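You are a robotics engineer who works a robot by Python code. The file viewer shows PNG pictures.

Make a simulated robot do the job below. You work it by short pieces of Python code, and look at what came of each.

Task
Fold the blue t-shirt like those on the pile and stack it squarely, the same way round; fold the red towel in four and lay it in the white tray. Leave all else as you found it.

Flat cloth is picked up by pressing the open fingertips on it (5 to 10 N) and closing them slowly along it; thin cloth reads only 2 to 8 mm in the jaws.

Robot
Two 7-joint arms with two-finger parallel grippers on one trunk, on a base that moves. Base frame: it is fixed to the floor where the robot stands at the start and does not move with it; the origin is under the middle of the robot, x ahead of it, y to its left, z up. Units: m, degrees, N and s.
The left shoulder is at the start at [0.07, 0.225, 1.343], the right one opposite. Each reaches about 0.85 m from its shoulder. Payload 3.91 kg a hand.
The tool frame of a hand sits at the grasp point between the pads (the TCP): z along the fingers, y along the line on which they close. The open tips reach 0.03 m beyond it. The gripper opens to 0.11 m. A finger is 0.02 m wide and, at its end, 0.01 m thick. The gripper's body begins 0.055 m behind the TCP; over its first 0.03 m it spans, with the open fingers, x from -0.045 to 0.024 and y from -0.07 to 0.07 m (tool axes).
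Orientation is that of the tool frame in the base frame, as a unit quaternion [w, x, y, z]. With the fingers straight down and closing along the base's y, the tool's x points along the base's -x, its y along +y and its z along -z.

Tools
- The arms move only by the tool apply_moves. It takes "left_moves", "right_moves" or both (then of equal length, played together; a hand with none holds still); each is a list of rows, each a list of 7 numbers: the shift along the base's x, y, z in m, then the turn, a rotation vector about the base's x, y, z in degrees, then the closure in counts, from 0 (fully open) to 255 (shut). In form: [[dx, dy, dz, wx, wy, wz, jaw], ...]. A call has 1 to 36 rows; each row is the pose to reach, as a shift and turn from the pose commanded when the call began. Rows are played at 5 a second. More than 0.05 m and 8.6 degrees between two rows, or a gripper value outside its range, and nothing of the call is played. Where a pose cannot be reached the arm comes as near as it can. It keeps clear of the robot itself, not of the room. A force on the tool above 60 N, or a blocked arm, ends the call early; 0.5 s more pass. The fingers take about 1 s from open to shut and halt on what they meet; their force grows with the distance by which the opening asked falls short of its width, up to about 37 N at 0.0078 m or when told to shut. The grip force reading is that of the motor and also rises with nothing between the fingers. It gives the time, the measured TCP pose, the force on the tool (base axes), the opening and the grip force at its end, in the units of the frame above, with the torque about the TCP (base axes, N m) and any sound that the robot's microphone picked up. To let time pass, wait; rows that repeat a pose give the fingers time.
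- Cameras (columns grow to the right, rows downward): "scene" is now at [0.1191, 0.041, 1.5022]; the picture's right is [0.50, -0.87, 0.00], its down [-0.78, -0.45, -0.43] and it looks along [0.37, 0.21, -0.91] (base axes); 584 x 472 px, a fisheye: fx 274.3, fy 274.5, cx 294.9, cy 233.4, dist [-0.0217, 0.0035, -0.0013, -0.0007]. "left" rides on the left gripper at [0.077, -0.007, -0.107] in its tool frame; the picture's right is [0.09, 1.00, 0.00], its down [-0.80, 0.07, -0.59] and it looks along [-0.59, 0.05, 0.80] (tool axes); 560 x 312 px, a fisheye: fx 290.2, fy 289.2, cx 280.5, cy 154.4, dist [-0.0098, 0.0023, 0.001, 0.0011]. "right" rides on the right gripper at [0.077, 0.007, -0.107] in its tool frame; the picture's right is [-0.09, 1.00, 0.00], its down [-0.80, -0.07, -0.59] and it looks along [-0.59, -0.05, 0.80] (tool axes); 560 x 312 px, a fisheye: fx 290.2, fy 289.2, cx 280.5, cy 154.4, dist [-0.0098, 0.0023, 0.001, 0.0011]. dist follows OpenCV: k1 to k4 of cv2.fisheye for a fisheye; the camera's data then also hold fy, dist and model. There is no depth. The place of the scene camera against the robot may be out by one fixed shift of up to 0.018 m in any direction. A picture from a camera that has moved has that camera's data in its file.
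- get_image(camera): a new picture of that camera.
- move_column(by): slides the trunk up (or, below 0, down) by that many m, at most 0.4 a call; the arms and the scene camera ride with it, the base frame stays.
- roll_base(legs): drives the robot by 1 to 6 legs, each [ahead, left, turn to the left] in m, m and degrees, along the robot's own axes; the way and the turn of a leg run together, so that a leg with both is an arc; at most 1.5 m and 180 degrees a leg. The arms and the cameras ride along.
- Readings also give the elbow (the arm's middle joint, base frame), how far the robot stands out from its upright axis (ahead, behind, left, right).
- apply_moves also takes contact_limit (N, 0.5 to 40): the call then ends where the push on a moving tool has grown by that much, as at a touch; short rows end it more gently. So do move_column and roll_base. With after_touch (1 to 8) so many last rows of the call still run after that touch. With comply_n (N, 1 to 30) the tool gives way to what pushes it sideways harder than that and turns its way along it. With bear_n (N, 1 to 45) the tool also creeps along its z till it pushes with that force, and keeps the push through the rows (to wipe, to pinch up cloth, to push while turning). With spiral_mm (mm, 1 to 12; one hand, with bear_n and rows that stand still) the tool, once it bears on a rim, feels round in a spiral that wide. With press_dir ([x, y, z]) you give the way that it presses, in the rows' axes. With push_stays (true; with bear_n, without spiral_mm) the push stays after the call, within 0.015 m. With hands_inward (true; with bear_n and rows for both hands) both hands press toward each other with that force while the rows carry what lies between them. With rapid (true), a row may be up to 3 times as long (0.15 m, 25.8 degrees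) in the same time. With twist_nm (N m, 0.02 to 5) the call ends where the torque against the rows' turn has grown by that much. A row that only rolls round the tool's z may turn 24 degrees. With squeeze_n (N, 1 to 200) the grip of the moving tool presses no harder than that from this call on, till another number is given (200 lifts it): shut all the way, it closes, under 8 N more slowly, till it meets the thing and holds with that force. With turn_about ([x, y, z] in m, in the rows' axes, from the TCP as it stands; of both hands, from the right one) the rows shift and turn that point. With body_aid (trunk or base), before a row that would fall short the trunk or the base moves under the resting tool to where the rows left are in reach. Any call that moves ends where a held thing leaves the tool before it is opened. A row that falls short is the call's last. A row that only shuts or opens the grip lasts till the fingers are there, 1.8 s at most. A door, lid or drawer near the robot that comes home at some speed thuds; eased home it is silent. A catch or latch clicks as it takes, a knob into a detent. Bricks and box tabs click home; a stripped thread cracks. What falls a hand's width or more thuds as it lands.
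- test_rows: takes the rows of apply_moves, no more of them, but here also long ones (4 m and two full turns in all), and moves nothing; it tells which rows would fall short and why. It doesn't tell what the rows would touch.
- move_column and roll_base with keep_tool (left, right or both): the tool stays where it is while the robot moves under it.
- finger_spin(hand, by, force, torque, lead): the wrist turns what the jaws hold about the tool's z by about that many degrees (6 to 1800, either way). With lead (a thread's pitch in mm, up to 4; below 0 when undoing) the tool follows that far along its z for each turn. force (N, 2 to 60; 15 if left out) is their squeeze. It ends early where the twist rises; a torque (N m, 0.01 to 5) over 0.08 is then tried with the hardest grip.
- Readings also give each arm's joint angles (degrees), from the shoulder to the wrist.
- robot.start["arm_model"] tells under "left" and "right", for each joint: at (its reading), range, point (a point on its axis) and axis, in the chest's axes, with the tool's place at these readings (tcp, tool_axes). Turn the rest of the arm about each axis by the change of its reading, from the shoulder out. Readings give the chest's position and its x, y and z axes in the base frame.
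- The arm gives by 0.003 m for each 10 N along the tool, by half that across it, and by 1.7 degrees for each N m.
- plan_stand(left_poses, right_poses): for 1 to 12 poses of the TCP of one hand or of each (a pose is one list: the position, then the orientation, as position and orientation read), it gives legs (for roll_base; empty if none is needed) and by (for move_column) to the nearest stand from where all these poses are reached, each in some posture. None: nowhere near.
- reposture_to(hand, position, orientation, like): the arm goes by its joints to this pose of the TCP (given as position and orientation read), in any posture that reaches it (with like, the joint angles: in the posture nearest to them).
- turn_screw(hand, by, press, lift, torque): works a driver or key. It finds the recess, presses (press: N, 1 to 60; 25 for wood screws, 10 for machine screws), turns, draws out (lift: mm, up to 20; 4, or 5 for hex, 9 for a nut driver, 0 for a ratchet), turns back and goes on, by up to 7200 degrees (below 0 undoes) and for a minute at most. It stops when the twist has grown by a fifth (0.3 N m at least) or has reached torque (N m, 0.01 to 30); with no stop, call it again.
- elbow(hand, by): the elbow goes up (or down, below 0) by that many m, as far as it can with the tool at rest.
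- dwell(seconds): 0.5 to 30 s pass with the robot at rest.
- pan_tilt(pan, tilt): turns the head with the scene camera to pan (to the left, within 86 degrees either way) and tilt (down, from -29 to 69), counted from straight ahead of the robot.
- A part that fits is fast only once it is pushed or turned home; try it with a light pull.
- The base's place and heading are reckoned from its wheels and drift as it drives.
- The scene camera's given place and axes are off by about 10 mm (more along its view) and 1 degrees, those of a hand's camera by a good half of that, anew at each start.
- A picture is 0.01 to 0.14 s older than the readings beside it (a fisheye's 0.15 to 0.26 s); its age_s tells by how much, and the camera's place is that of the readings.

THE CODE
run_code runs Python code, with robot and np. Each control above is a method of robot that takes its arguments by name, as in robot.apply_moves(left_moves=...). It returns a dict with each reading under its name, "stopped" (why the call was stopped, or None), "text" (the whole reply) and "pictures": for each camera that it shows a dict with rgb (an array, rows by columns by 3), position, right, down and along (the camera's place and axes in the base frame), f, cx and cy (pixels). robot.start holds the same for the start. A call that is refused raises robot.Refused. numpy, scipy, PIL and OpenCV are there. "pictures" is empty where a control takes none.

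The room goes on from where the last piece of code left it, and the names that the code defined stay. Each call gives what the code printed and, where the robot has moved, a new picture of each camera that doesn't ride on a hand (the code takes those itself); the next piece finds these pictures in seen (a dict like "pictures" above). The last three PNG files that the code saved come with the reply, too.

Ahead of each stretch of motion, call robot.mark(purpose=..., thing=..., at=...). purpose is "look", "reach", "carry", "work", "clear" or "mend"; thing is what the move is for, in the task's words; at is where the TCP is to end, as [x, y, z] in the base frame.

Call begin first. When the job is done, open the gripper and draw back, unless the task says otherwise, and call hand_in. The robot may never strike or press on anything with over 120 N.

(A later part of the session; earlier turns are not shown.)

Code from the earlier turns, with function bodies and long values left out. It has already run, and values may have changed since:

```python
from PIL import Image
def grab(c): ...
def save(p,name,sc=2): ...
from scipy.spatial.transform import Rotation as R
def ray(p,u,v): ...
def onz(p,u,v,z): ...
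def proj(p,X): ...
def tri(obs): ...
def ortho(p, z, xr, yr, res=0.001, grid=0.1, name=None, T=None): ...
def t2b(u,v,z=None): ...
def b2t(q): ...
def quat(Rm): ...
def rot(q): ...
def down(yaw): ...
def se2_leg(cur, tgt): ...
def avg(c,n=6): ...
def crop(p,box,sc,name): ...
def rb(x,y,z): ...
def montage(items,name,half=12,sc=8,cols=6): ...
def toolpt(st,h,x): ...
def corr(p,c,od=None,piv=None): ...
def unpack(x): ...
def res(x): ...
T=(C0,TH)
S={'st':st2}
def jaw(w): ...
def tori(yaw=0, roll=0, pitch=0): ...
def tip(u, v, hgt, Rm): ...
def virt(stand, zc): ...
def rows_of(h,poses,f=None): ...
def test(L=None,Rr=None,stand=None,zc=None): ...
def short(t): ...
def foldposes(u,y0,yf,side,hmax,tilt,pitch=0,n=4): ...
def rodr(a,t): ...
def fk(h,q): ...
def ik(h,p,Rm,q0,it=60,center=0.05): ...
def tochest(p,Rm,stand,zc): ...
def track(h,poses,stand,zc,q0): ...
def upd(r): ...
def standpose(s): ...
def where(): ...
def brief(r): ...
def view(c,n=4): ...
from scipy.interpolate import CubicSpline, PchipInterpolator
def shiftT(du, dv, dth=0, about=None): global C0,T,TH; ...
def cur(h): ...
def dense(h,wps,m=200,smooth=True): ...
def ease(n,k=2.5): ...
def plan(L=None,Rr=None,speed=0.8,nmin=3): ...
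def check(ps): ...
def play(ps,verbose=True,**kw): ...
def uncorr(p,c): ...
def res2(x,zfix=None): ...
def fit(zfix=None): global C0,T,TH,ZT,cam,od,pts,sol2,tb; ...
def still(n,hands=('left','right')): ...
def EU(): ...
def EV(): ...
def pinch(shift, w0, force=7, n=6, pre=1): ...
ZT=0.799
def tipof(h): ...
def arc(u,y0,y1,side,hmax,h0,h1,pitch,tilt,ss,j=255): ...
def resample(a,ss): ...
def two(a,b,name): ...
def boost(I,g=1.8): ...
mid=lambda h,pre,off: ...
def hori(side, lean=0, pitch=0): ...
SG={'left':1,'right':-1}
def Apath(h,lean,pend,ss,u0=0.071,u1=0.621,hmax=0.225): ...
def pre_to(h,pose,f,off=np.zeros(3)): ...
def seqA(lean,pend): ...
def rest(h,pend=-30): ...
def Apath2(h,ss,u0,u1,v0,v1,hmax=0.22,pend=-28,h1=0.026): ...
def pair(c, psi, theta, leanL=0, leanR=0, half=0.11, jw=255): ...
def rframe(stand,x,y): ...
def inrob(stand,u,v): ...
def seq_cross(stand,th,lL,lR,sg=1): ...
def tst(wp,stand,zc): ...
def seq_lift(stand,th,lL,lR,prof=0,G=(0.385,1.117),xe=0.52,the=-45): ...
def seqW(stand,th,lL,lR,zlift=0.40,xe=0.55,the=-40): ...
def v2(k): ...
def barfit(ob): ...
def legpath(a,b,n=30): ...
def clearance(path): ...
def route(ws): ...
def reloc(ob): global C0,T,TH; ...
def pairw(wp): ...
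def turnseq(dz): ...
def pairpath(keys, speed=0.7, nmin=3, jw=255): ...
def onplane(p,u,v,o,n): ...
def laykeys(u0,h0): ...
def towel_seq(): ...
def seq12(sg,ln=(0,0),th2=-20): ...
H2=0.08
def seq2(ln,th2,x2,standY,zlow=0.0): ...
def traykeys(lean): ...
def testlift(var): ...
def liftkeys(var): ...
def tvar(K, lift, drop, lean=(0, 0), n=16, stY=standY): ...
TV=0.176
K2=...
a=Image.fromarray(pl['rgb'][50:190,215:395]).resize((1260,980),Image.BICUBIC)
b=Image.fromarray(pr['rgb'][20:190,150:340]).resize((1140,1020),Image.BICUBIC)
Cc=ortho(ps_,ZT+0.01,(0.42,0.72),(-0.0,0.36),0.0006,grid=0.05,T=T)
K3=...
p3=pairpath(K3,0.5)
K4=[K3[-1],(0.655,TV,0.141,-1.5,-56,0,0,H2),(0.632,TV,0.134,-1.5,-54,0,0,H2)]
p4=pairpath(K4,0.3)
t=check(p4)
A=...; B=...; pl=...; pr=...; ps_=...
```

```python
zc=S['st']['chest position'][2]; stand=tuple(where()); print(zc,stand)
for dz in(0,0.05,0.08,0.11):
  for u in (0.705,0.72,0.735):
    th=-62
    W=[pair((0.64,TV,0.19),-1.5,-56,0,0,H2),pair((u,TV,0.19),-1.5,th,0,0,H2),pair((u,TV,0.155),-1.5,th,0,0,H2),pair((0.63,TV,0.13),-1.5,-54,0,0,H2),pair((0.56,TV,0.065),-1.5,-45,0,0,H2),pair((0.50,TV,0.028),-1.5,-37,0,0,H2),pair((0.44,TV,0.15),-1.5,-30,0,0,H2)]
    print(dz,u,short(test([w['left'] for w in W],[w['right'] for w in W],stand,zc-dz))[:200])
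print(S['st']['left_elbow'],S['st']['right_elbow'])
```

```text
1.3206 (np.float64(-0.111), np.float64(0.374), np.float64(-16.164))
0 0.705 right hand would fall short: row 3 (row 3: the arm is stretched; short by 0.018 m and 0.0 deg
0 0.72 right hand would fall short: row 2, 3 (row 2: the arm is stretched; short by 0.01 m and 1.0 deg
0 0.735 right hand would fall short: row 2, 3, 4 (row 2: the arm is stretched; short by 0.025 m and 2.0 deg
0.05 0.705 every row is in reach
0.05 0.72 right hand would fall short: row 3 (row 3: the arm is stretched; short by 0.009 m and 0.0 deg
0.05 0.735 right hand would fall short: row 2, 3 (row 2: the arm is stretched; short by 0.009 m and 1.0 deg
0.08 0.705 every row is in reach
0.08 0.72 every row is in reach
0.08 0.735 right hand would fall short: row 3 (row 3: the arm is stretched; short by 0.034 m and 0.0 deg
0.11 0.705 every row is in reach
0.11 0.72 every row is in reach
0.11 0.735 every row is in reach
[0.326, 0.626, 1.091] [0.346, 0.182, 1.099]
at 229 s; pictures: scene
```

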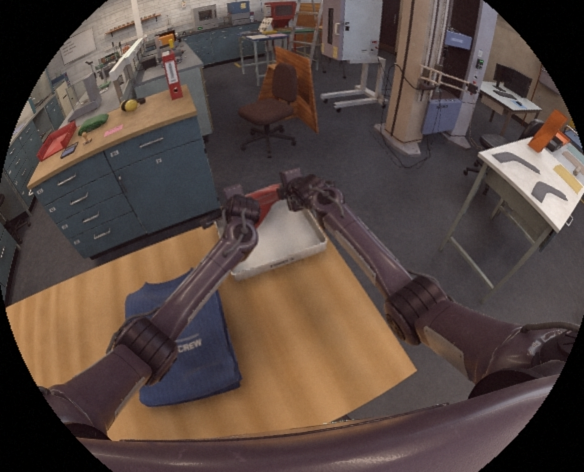

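```python
def pair2(k,jw=255):
    # k=(u,v,h,psi,theta,roll,half): the pair as a rigid frame; roll>0 lifts the left hand
    u,v,h,psi,th,ro,half=k
    Rz=R.from_euler('z',psi,degrees=True); Rr_=R.from_rotvec(Rz.apply(EU())*np.radians(ro)); out={}
    for hd in('left','right'):
        Rm=Rr_*Rz*hori(SG[hd],0,th); off=(Rr_*Rz).apply(EV()*SG[hd]*half)
        out[hd]=(t2b(u,v,ZT+h)+off-Rm.apply([0,0,0.03]),Rm,jw)
    return out
def path2(keys,speed=0.5,nmin=3,jw=255):
    K=np.array(keys,float); c=[0]; mk=lambda k:pair2(k,jw)
    for a,b in zip(K[:-1],K[1:]):
        A,B=mk(a),mk(b); c.append(c[-1]+max(max(np.linalg.norm(A[h][0]-B[h][0])/0.05,np.degrees((A[h][1]*B[h][1].inv()).magnitude())/8.6) for h in A))
    f=PchipInterpolator(c,K)
    for n in range(nmin,60):
        W=[mk(f(s*c[-1])) for s in ease(n,3)]; ok=True
        for h in('left','right'):
            a=cur(h)
            for w in W:
                b=w[h]
                if np.linalg.norm(b[0]-a[0])>0.05*speed or np.degrees((b[1]*a[1].inv()).magnitude())>8.6*speed: ok=False
                a=b
        if ok: return {h:[w[h] for w in W] for h in('left','right')}
def tips(w): return [np.round([*b2t(w[h][0]+w[h][1].apply([0,0,0.03])),(w[h][0]+w[h][1].apply([0,0,0.03]))[2]-ZT],3) for h in w]
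k0=(0.632,TV,0.134,-1.5,-54,0,H2)
for (uc,psi) in((0.705,-13),(0.71,-16),(0.712,-18),(0.715,-16)):
    K5=[k0,(0.66,TV,0.178,-3,-58,10,H2),(uc-0.005,TV,0.185,psi+2,-63,12,H2),(uc,TV,0.172,psi,-64,5,H2),(uc-0.003,TV,0.158,psi,-64,0,H2)]
    W=[pair2(k) for k in K5[1:]]
    print(uc,psi,tips(W[1]),tips(W[2]),short(test([w['left'] for w in W],[w['right'] for w in W]))[:230])
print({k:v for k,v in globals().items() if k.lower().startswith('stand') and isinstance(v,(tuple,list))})
```

```text
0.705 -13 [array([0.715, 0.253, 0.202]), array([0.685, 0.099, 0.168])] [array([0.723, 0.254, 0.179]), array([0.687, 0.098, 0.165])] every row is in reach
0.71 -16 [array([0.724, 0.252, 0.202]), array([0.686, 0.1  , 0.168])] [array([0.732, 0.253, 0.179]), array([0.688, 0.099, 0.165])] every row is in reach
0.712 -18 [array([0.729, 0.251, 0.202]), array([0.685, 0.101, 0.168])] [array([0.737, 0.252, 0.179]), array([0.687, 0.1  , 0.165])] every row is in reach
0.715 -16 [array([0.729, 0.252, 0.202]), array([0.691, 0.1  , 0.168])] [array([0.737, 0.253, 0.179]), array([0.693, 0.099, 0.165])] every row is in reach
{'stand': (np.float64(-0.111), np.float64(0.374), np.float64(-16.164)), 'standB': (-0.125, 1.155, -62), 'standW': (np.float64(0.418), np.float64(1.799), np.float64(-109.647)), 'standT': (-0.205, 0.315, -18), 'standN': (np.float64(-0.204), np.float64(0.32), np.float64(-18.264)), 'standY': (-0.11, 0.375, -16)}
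at 229 s; pictures: scene
```

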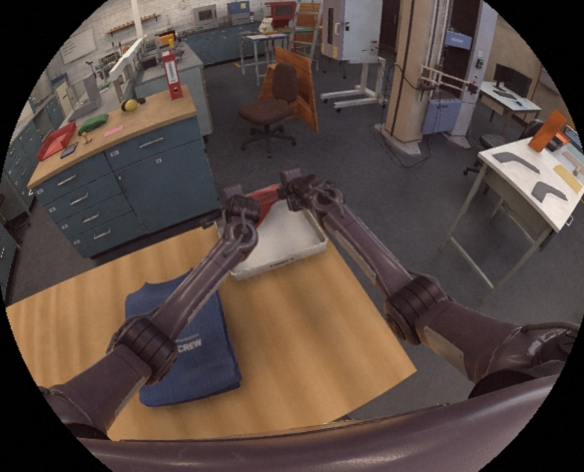

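```python
K5=[k0,(0.65,TV,0.176,-3,-58,10,H2),(0.703,TV,0.186,-13,-63,12,H2),(0.714,TV,0.173,-16,-64,5,H2),(0.711,TV,0.158,-16,-64,0,H2)]
p5=path2(K5,0.45); t=check(p5); print(len(p5['left']),t)
if t.startswith('every'):
    robot.mark(purpose='mend',thing='red towel',at=[float(x) for x in p5['left'][-1][0]])
    r=play(p5)
    pl=view('left',2); pr=view('right',2); ps_=view('scene',2)
    Image.fromarray(np.vstack([pl['rgb'],pr['rgb']])).resize((1120,1248),Image.LANCZOS).save('h.png')
    A=ortho(pl,ZT+0.045,(0.5,0.76),(-0.0,0.36),0.0005,grid=0.05,T=T); B=ortho(pr,ZT+0.045,(0.5,0.76),(-0.0,0.36),0.0005,grid=0.05,T=T)
    Image.fromarray(np.hstack([np.array(A),np.array(B)])).save('o.png')
```

```text
14 every row is in reach
t 233.2 stopped None base [ -0.111   0.374 -16.164]
  left tip uvh [0.7331 0.2536 0.1581] F [1.6, 1.6, -0.2] open 0.0068 grip 26.3 q [48.8, 1.8, -38.6, 36.8, 9.3, -23.4, -55.8]
  right tip uvh [0.693  0.0993 0.1563] F [-1.2, -2.9, -1.9] open 0.007 grip 29.4 q [61.6, -14.5, -43.4, 6.9, 12.4, -14.5, -49.3]
   ["left joints allow a turn about the tool's z of: [230.0, -100.0]", "right joints allow a turn about the tool's z of: [230.0, -160.0]"]
at 234 s; pictures: scene, h.png, o.png
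```

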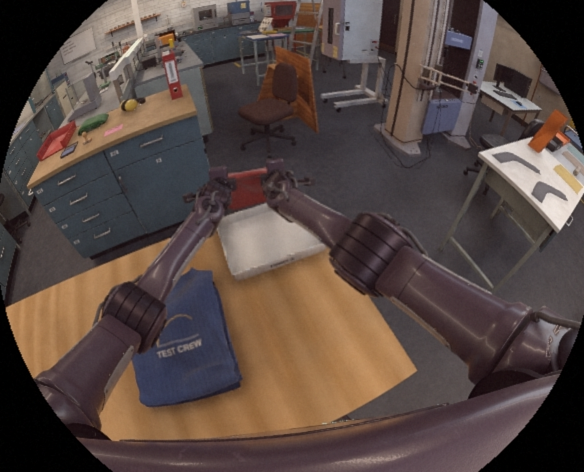

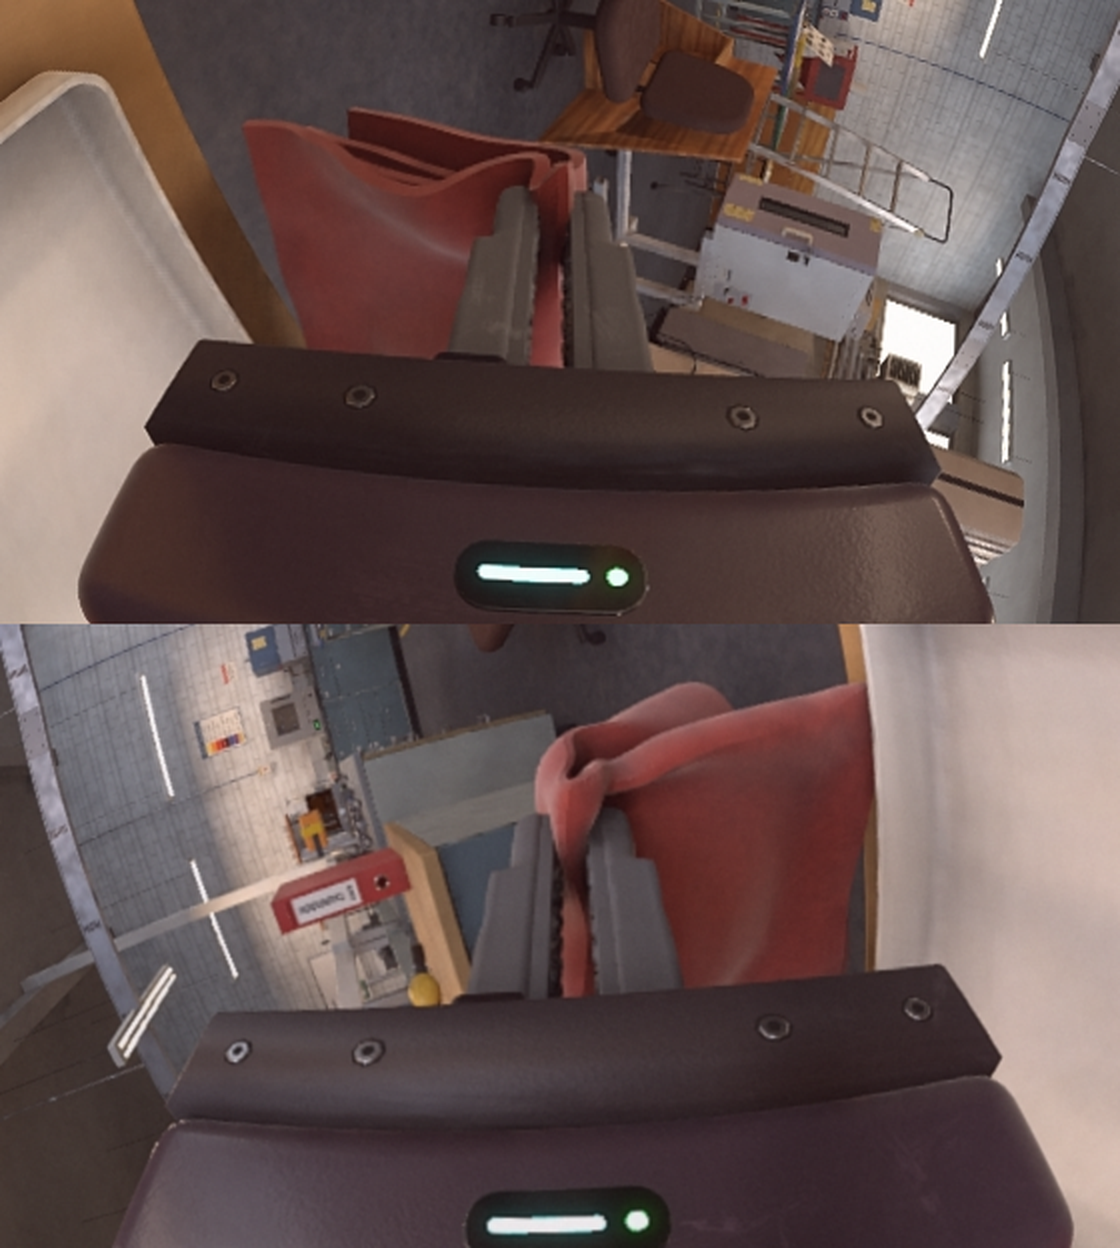

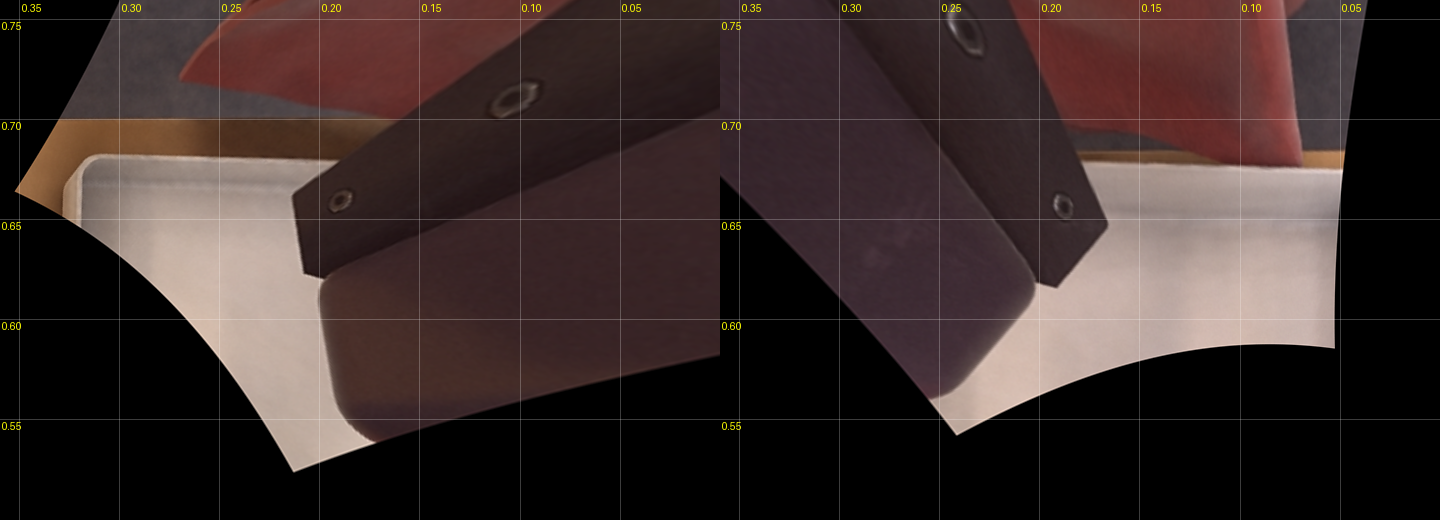

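```python
K6=[K5[-1],(0.672,TV,0.135,-7,-60,0,H2),(0.618,TV,0.10,-1.5,-54,0,H2),(0.568,TV,0.062,-1.5,-46,0,H2),(0.535,TV,0.039,-1.5,-41,0,H2),(0.503,TV,0.029,-1.5,-37,0,H2)]
p6=path2(K6,0.35); t=check(p6); print(len(p6['left']),t)
if t.startswith('every'):
    robot.mark(purpose='carry',thing='red towel',at=[float(x) for x in p6['left'][-1][0]])
    r=play(p6)
    pl=view('left',5); pr=view('right',5); ps_=view('scene',3)
    a=Image.fromarray(pl['rgb'][20:190,170:450]).resize((1120,680),Image.BICUBIC); b=Image.fromarray(pr['rgb'][0:190,110:390]).resize((1120,760),Image.BICUBIC)
    Image.fromarray(np.clip(np.vstack([np.array(a),np.array(b)])*1.3,0,255).astype(np.uint8)).save('z.png')
    A=ortho(pl,ZT+0.012,(0.42,0.72),(-0.0,0.36),0.0006,grid=0.05,T=T); B=ortho(pr,ZT+0.012,(0.42,0.72),(-0.0,0.36),0.0006,grid=0.05,T=T); Cc=ortho(ps_,ZT+0.012,(0.42,0.72),(-0.0,0.36),0.0006,grid=0.05,T=T)
    Image.fromarray(np.hstack([np.array(A),np.array(B),np.array(Cc)])).save('o.png')
```

```text
18 every row is in reach
t 239.9 stopped None base [ -0.111   0.374 -16.164]
  left tip uvh [0.5045 0.2562 0.0295] F [1.5, -0.3, 0.5] open 0.0065 grip 25.2 q [23.1, 0.9, -44.8, 67.6, 31.3, -59.9, -60.7]
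  right tip uvh [0.4999 0.0958 0.0303] F [-0.3, -0.6, 0.9] open 0.0068 grip 29.1 q [28.4, 16.0, -36.8, 68.1, -20.6, -44.3, -47.4]
   ["left joints allow a turn about the tool's z of: [270.0, -30.0]", "right joints allow a turn about the tool's z of: [90.0, -220.0]"]
at 240 s; pictures: scene, z.png, o.png
```

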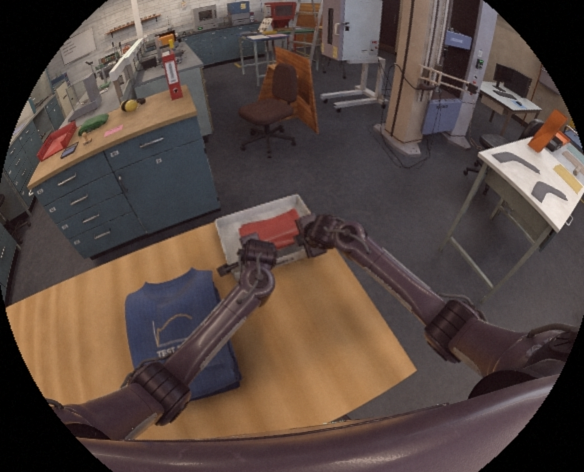

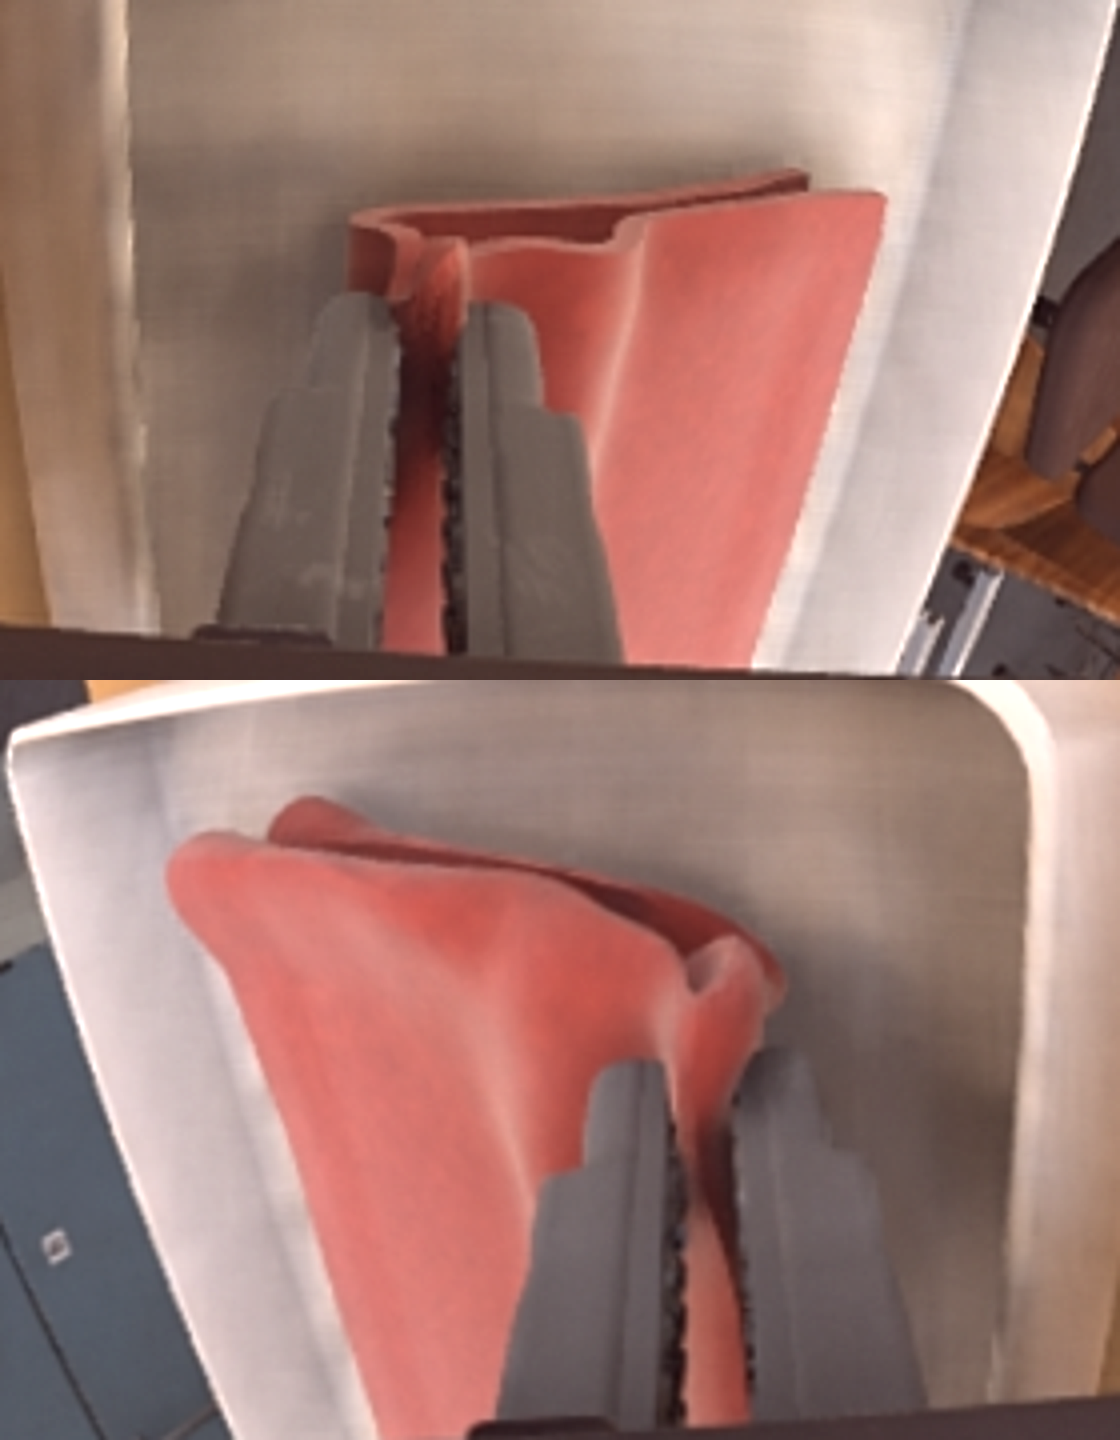

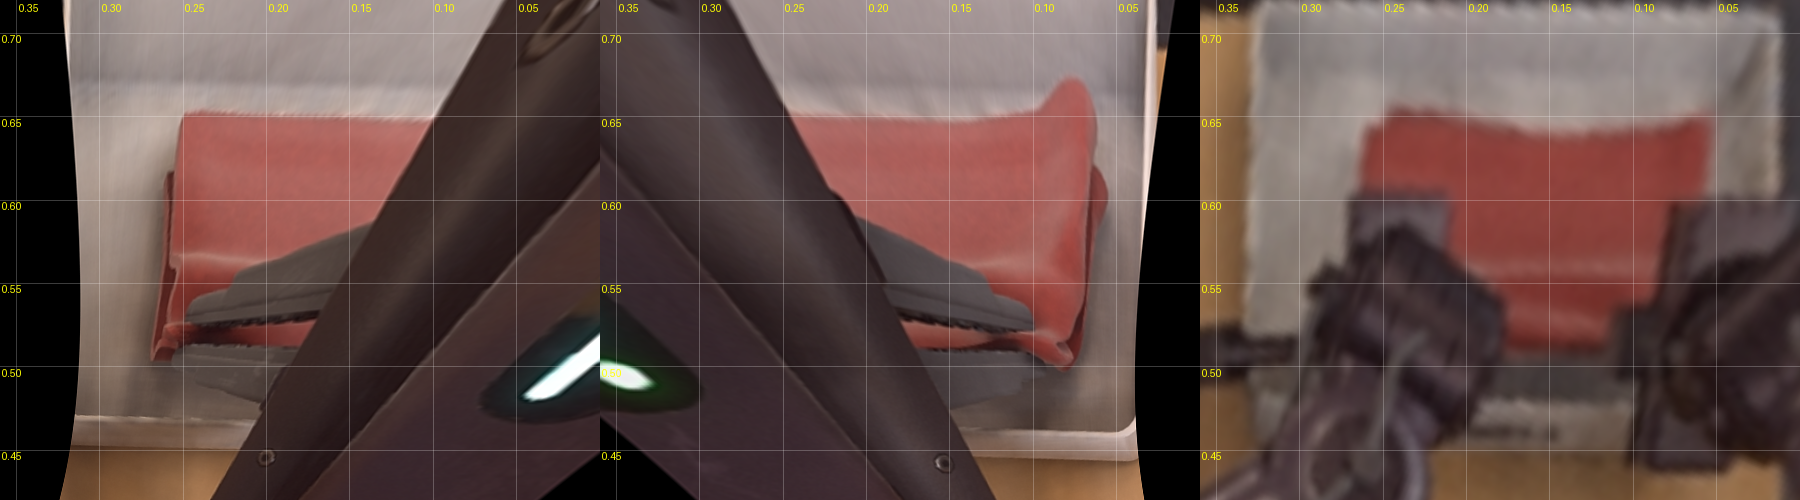

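```python
def rel(h,back,side,w):
    p,Rm=cur(h); z=Rm.apply([0,0,1]); y=Rm.apply([0,1,0]); y=y*np.sign(y[2])
    return (p-z*back+y*side,Rm,jaw(w))
seq=[(0,0.005,0.02),(0,0.005,0.028),(0.004,0.008,0.034),(0.012,0.012,0.04),(0.025,0.017,0.046),(0.043,0.023,0.052),(0.062,0.031,0.06),(0.078,0.04,0.07),(0.088,0.046,0.08)]
p7={h:[rel(h,*s) for s in seq] for h in('left','right')}
print(check(p7)); print(tips({h:p7[h][-1] for h in p7}))
if check(p7).startswith('every'):
    robot.mark(purpose='clear',thing='red towel',at=[float(x) for x in p7['left'][-1][0]])
    r=play(p7); print([l for l in r['text'].split('\n') if 'sound' in l or 'heard' in l])
    pl=view('left',5); pr=view('right',5); ps_=view('scene',3)
    Image.fromarray(np.vstack([pl['rgb'],pr['rgb']])).resize((1120,1248),Image.LANCZOS).save('h.png')
    A=ortho(pl,ZT+0.02,(0.42,0.72),(-0.0,0.36),0.0006,grid=0.05,T=T); B=ortho(pr,ZT+0.02,(0.42,0.72),(-0.0,0.36),0.0006,grid=0.05,T=T); Cc=ortho(ps_,ZT+0.02,(0.42,0.72),(-0.0,0.36),0.0006,grid=0.05,T=T)
    Image.fromarray(np.hstack([np.array(A),np.array(B),np.array(Cc)])).save('o.png')
```

```text
every row is in reach
[array([0.489, 0.256, 0.127]), array([0.485, 0.096, 0.127])]
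t 247.6 stopped None base [ -0.111   0.374 -16.164]
  left tip uvh [0.4883 0.2566 0.1275] F [1.0, 0.1, -1.3] open 0.0801 grip 0.1 q [27.6, 7.0, -51.8, 84.5, 41.1, -77.7, -66.0]
  right tip uvh [0.4849 0.0964 0.1271] F [0.2, -1.6, -0.5] open 0.0799 grip 0.1 q [25.7, 16.1, -25.3, 85.1, -35.4, -59.2, -41.1]
   ["left joints allow a turn about the tool's z of: [280.0, -60.0]", "right joints allow a turn about the tool's z of: [100.0, -230.0]"]
[]
at 248 s; pictures: scene, h.png, o.png
```

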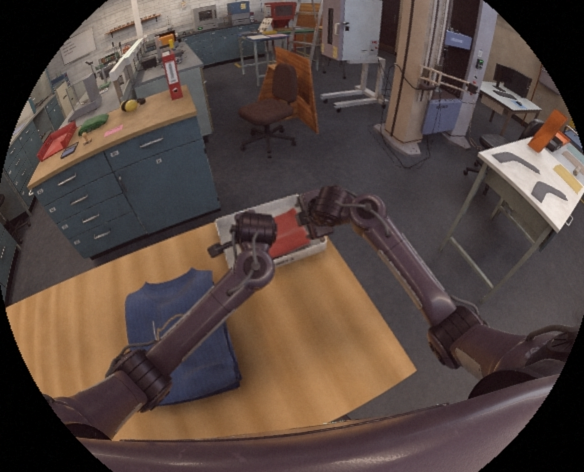

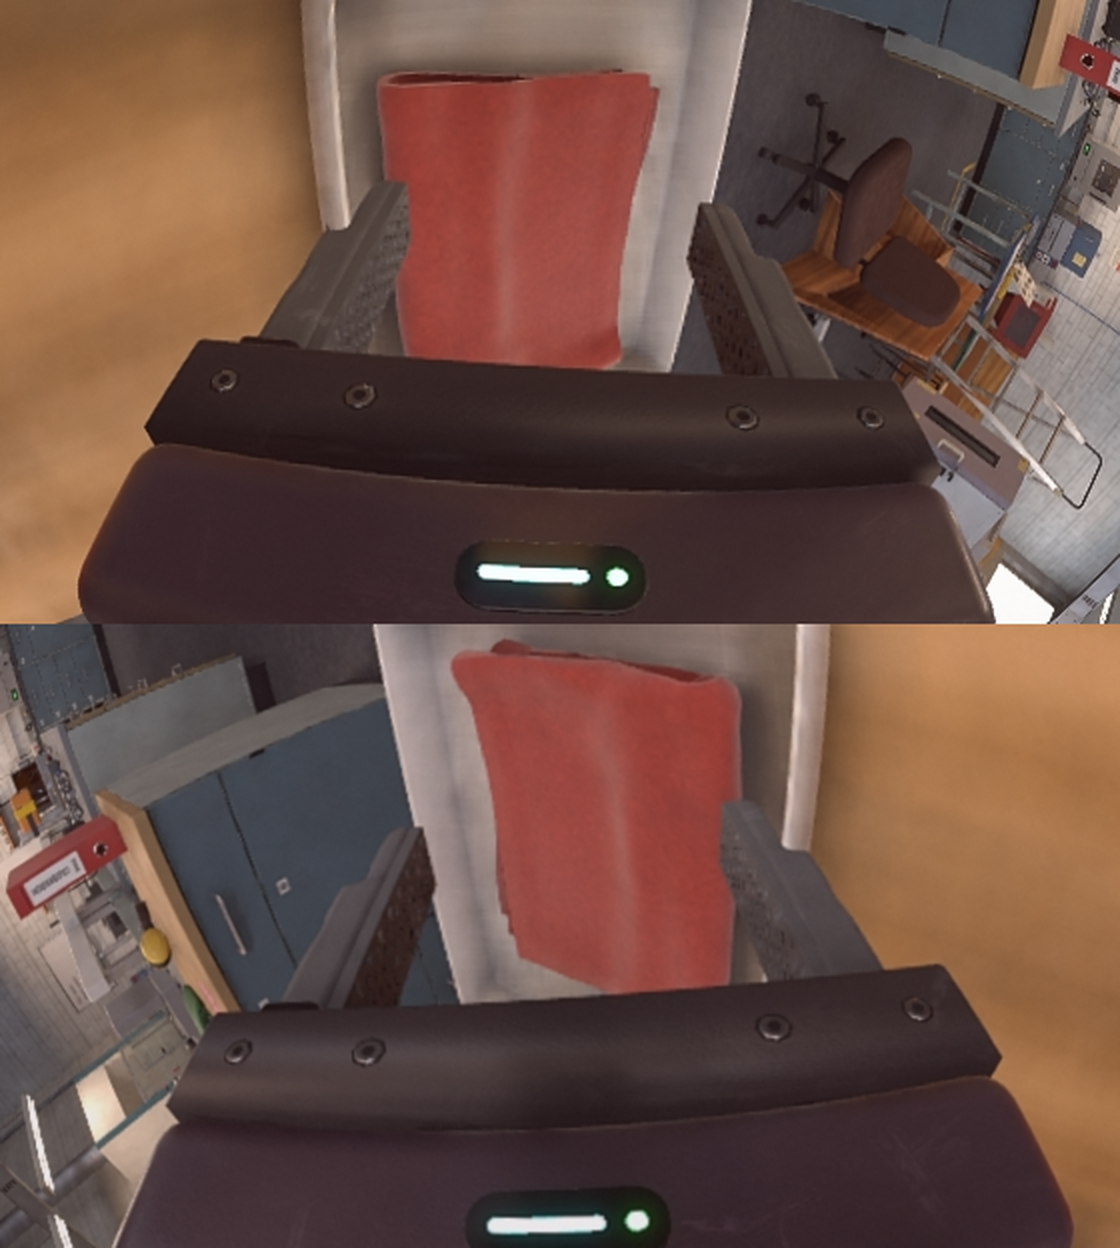

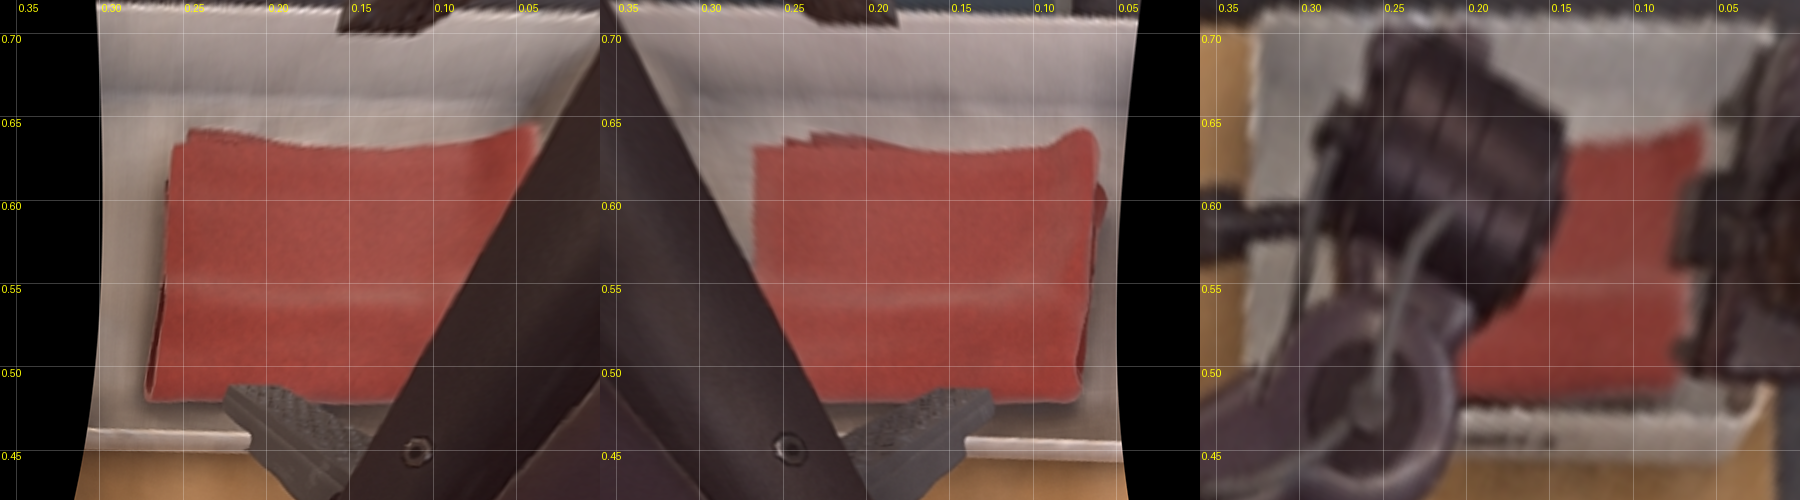

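```python
g=pair((0.33,0.20,0.27),-8,-40,0,0,0.15,0)
p8=plan(L=[g['left']],Rr=[g['right']],speed=0.7); t=check(p8); print(len(p8['left']),t,[round(x[2]) for x in p8['left']])
if t.startswith('every'):
    robot.mark(purpose='clear',thing='red towel',at=[float(x) for x in g['left'][0]])
    r=play(p8)
    pl=view('left',4); pr=view('right',4); ps_=view('scene',6)
    Image.fromarray(np.vstack([pl['rgb'],pr['rgb']])).resize((1120,1248),Image.LANCZOS).save('h.png')
    Image.fromarray(np.clip(ps_['rgb'][160:440,90:420]*1.25,0,255).astype(np.uint8)).resize((1320,1120),Image.BICUBIC).save('s.png')
    ortho(ps_,ZT+0.045,(0.05,0.76),(-0.05,0.75),0.0008,grid=0.1,T=T,name='o.png')
```

```text
9 every row is in reach [67, 60, 50, 40, 30, 20, 10, 3, 0]
t 251.8 stopped None base [ -0.111   0.374 -16.164]
  left tip uvh [0.3508 0.3486 0.2703] F [0.9, 1.3, -0.4] open 0.11 grip 0.0 q [43.7, 40.4, -76.9, 134.6, 46.7, -105.7, -50.2]
  right tip uvh [0.3086 0.0512 0.2704] F [-0.5, -2.0, 0.0] open 0.11 grip 0.1 q [-4.7, -9.9, 2.3, 135.3, -8.2, -91.1, -96.9]
   ["left joints allow a turn about the tool's z of: [130.0, 0.0]", "right joints allow a turn about the tool's z of: [310.0, 0.0]"]
at 252 s; pictures: scene, h.png, s.png, o.png
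```

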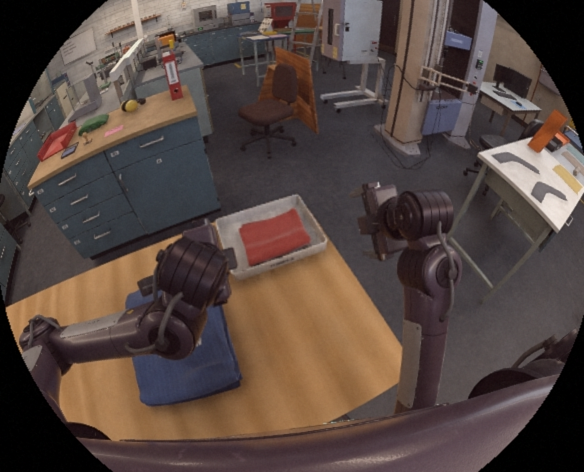

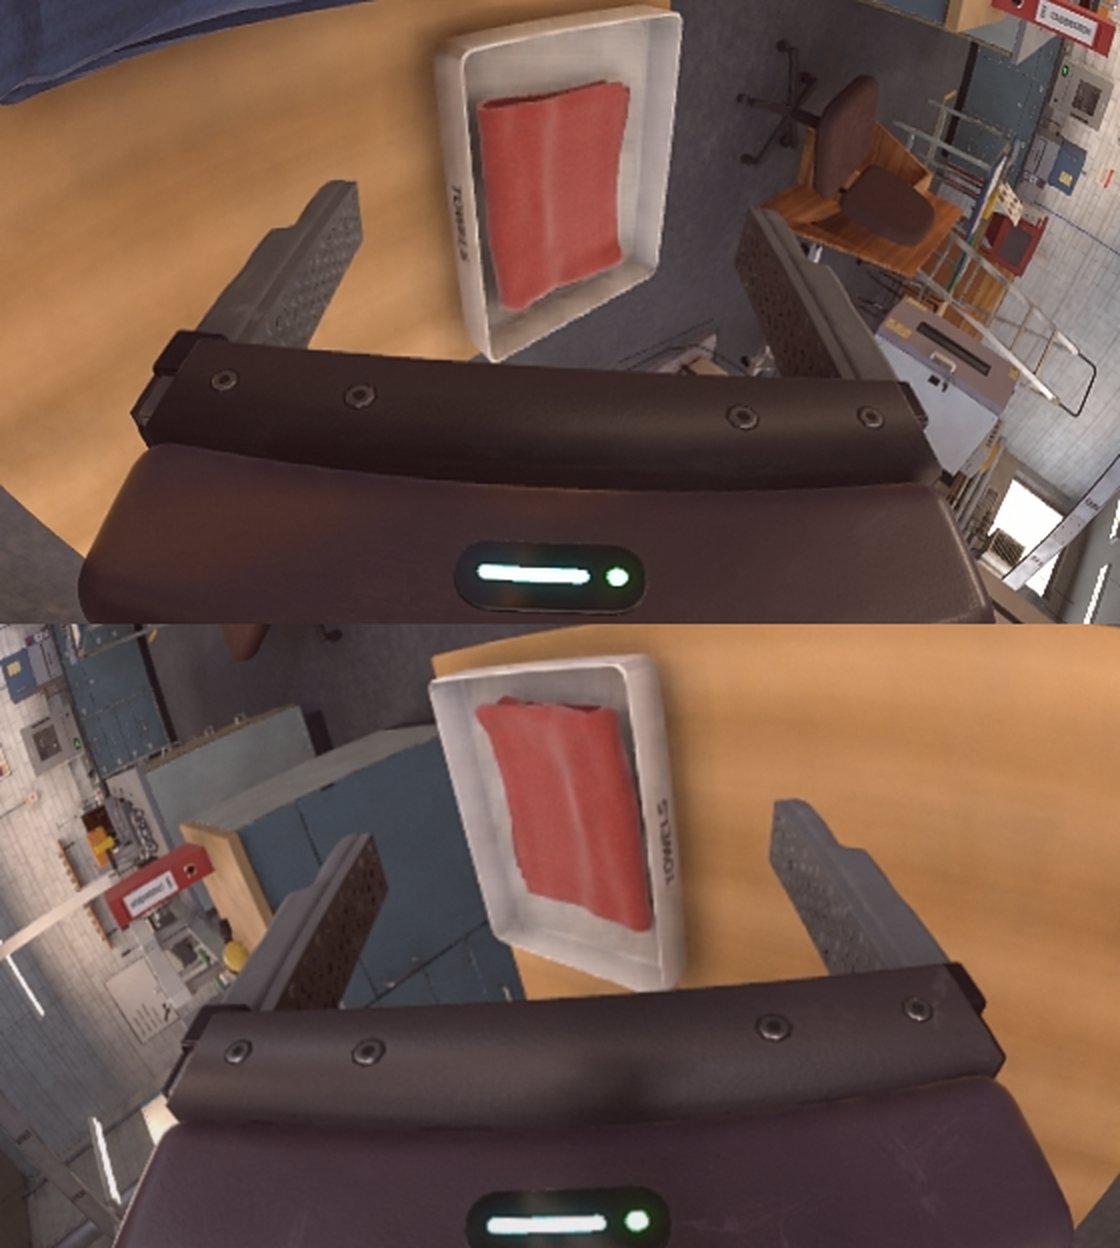

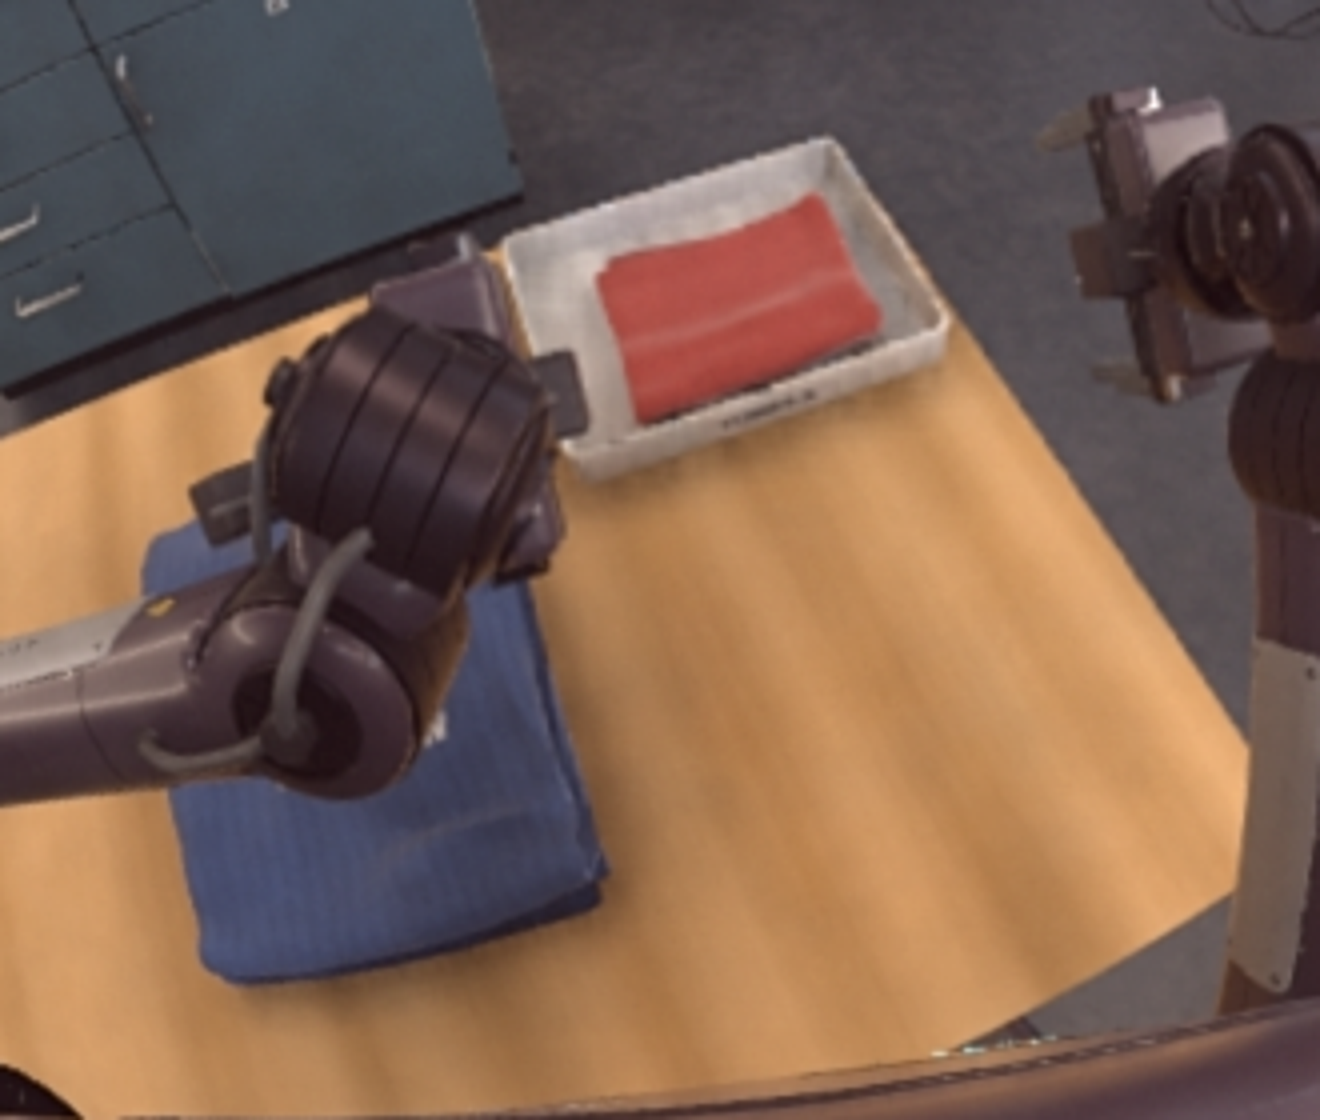

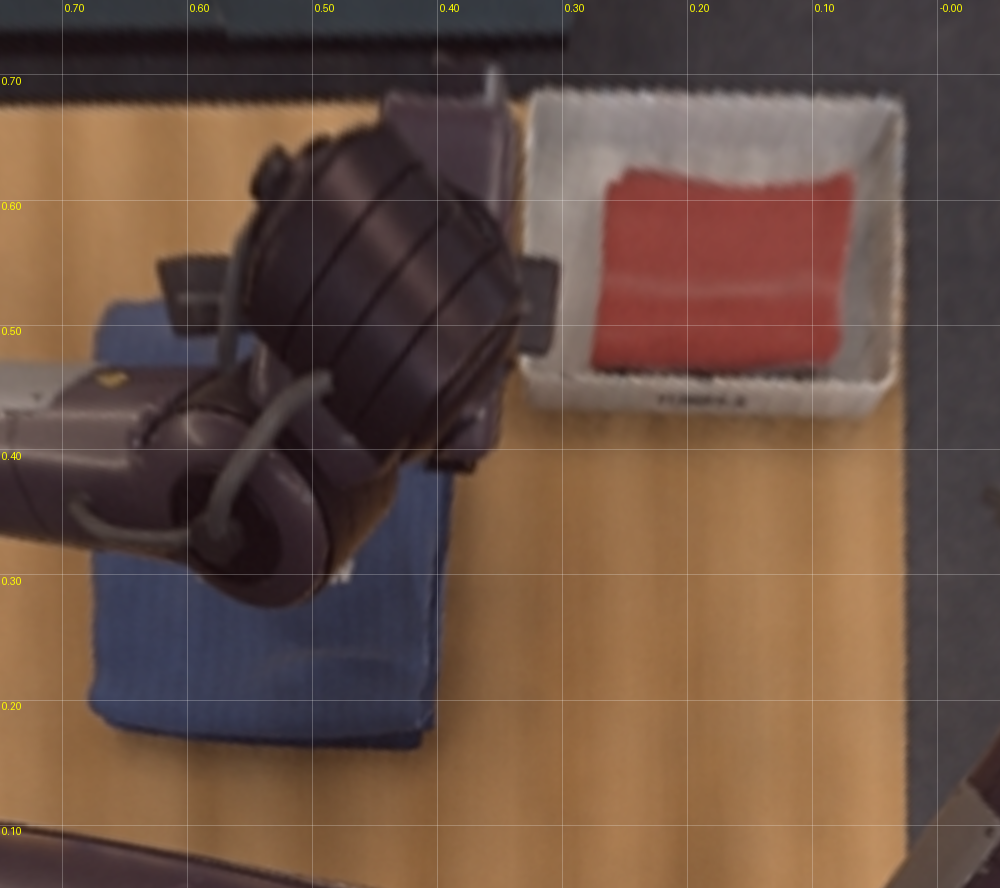

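Request:
hand_in()

```text
Handed in.
```

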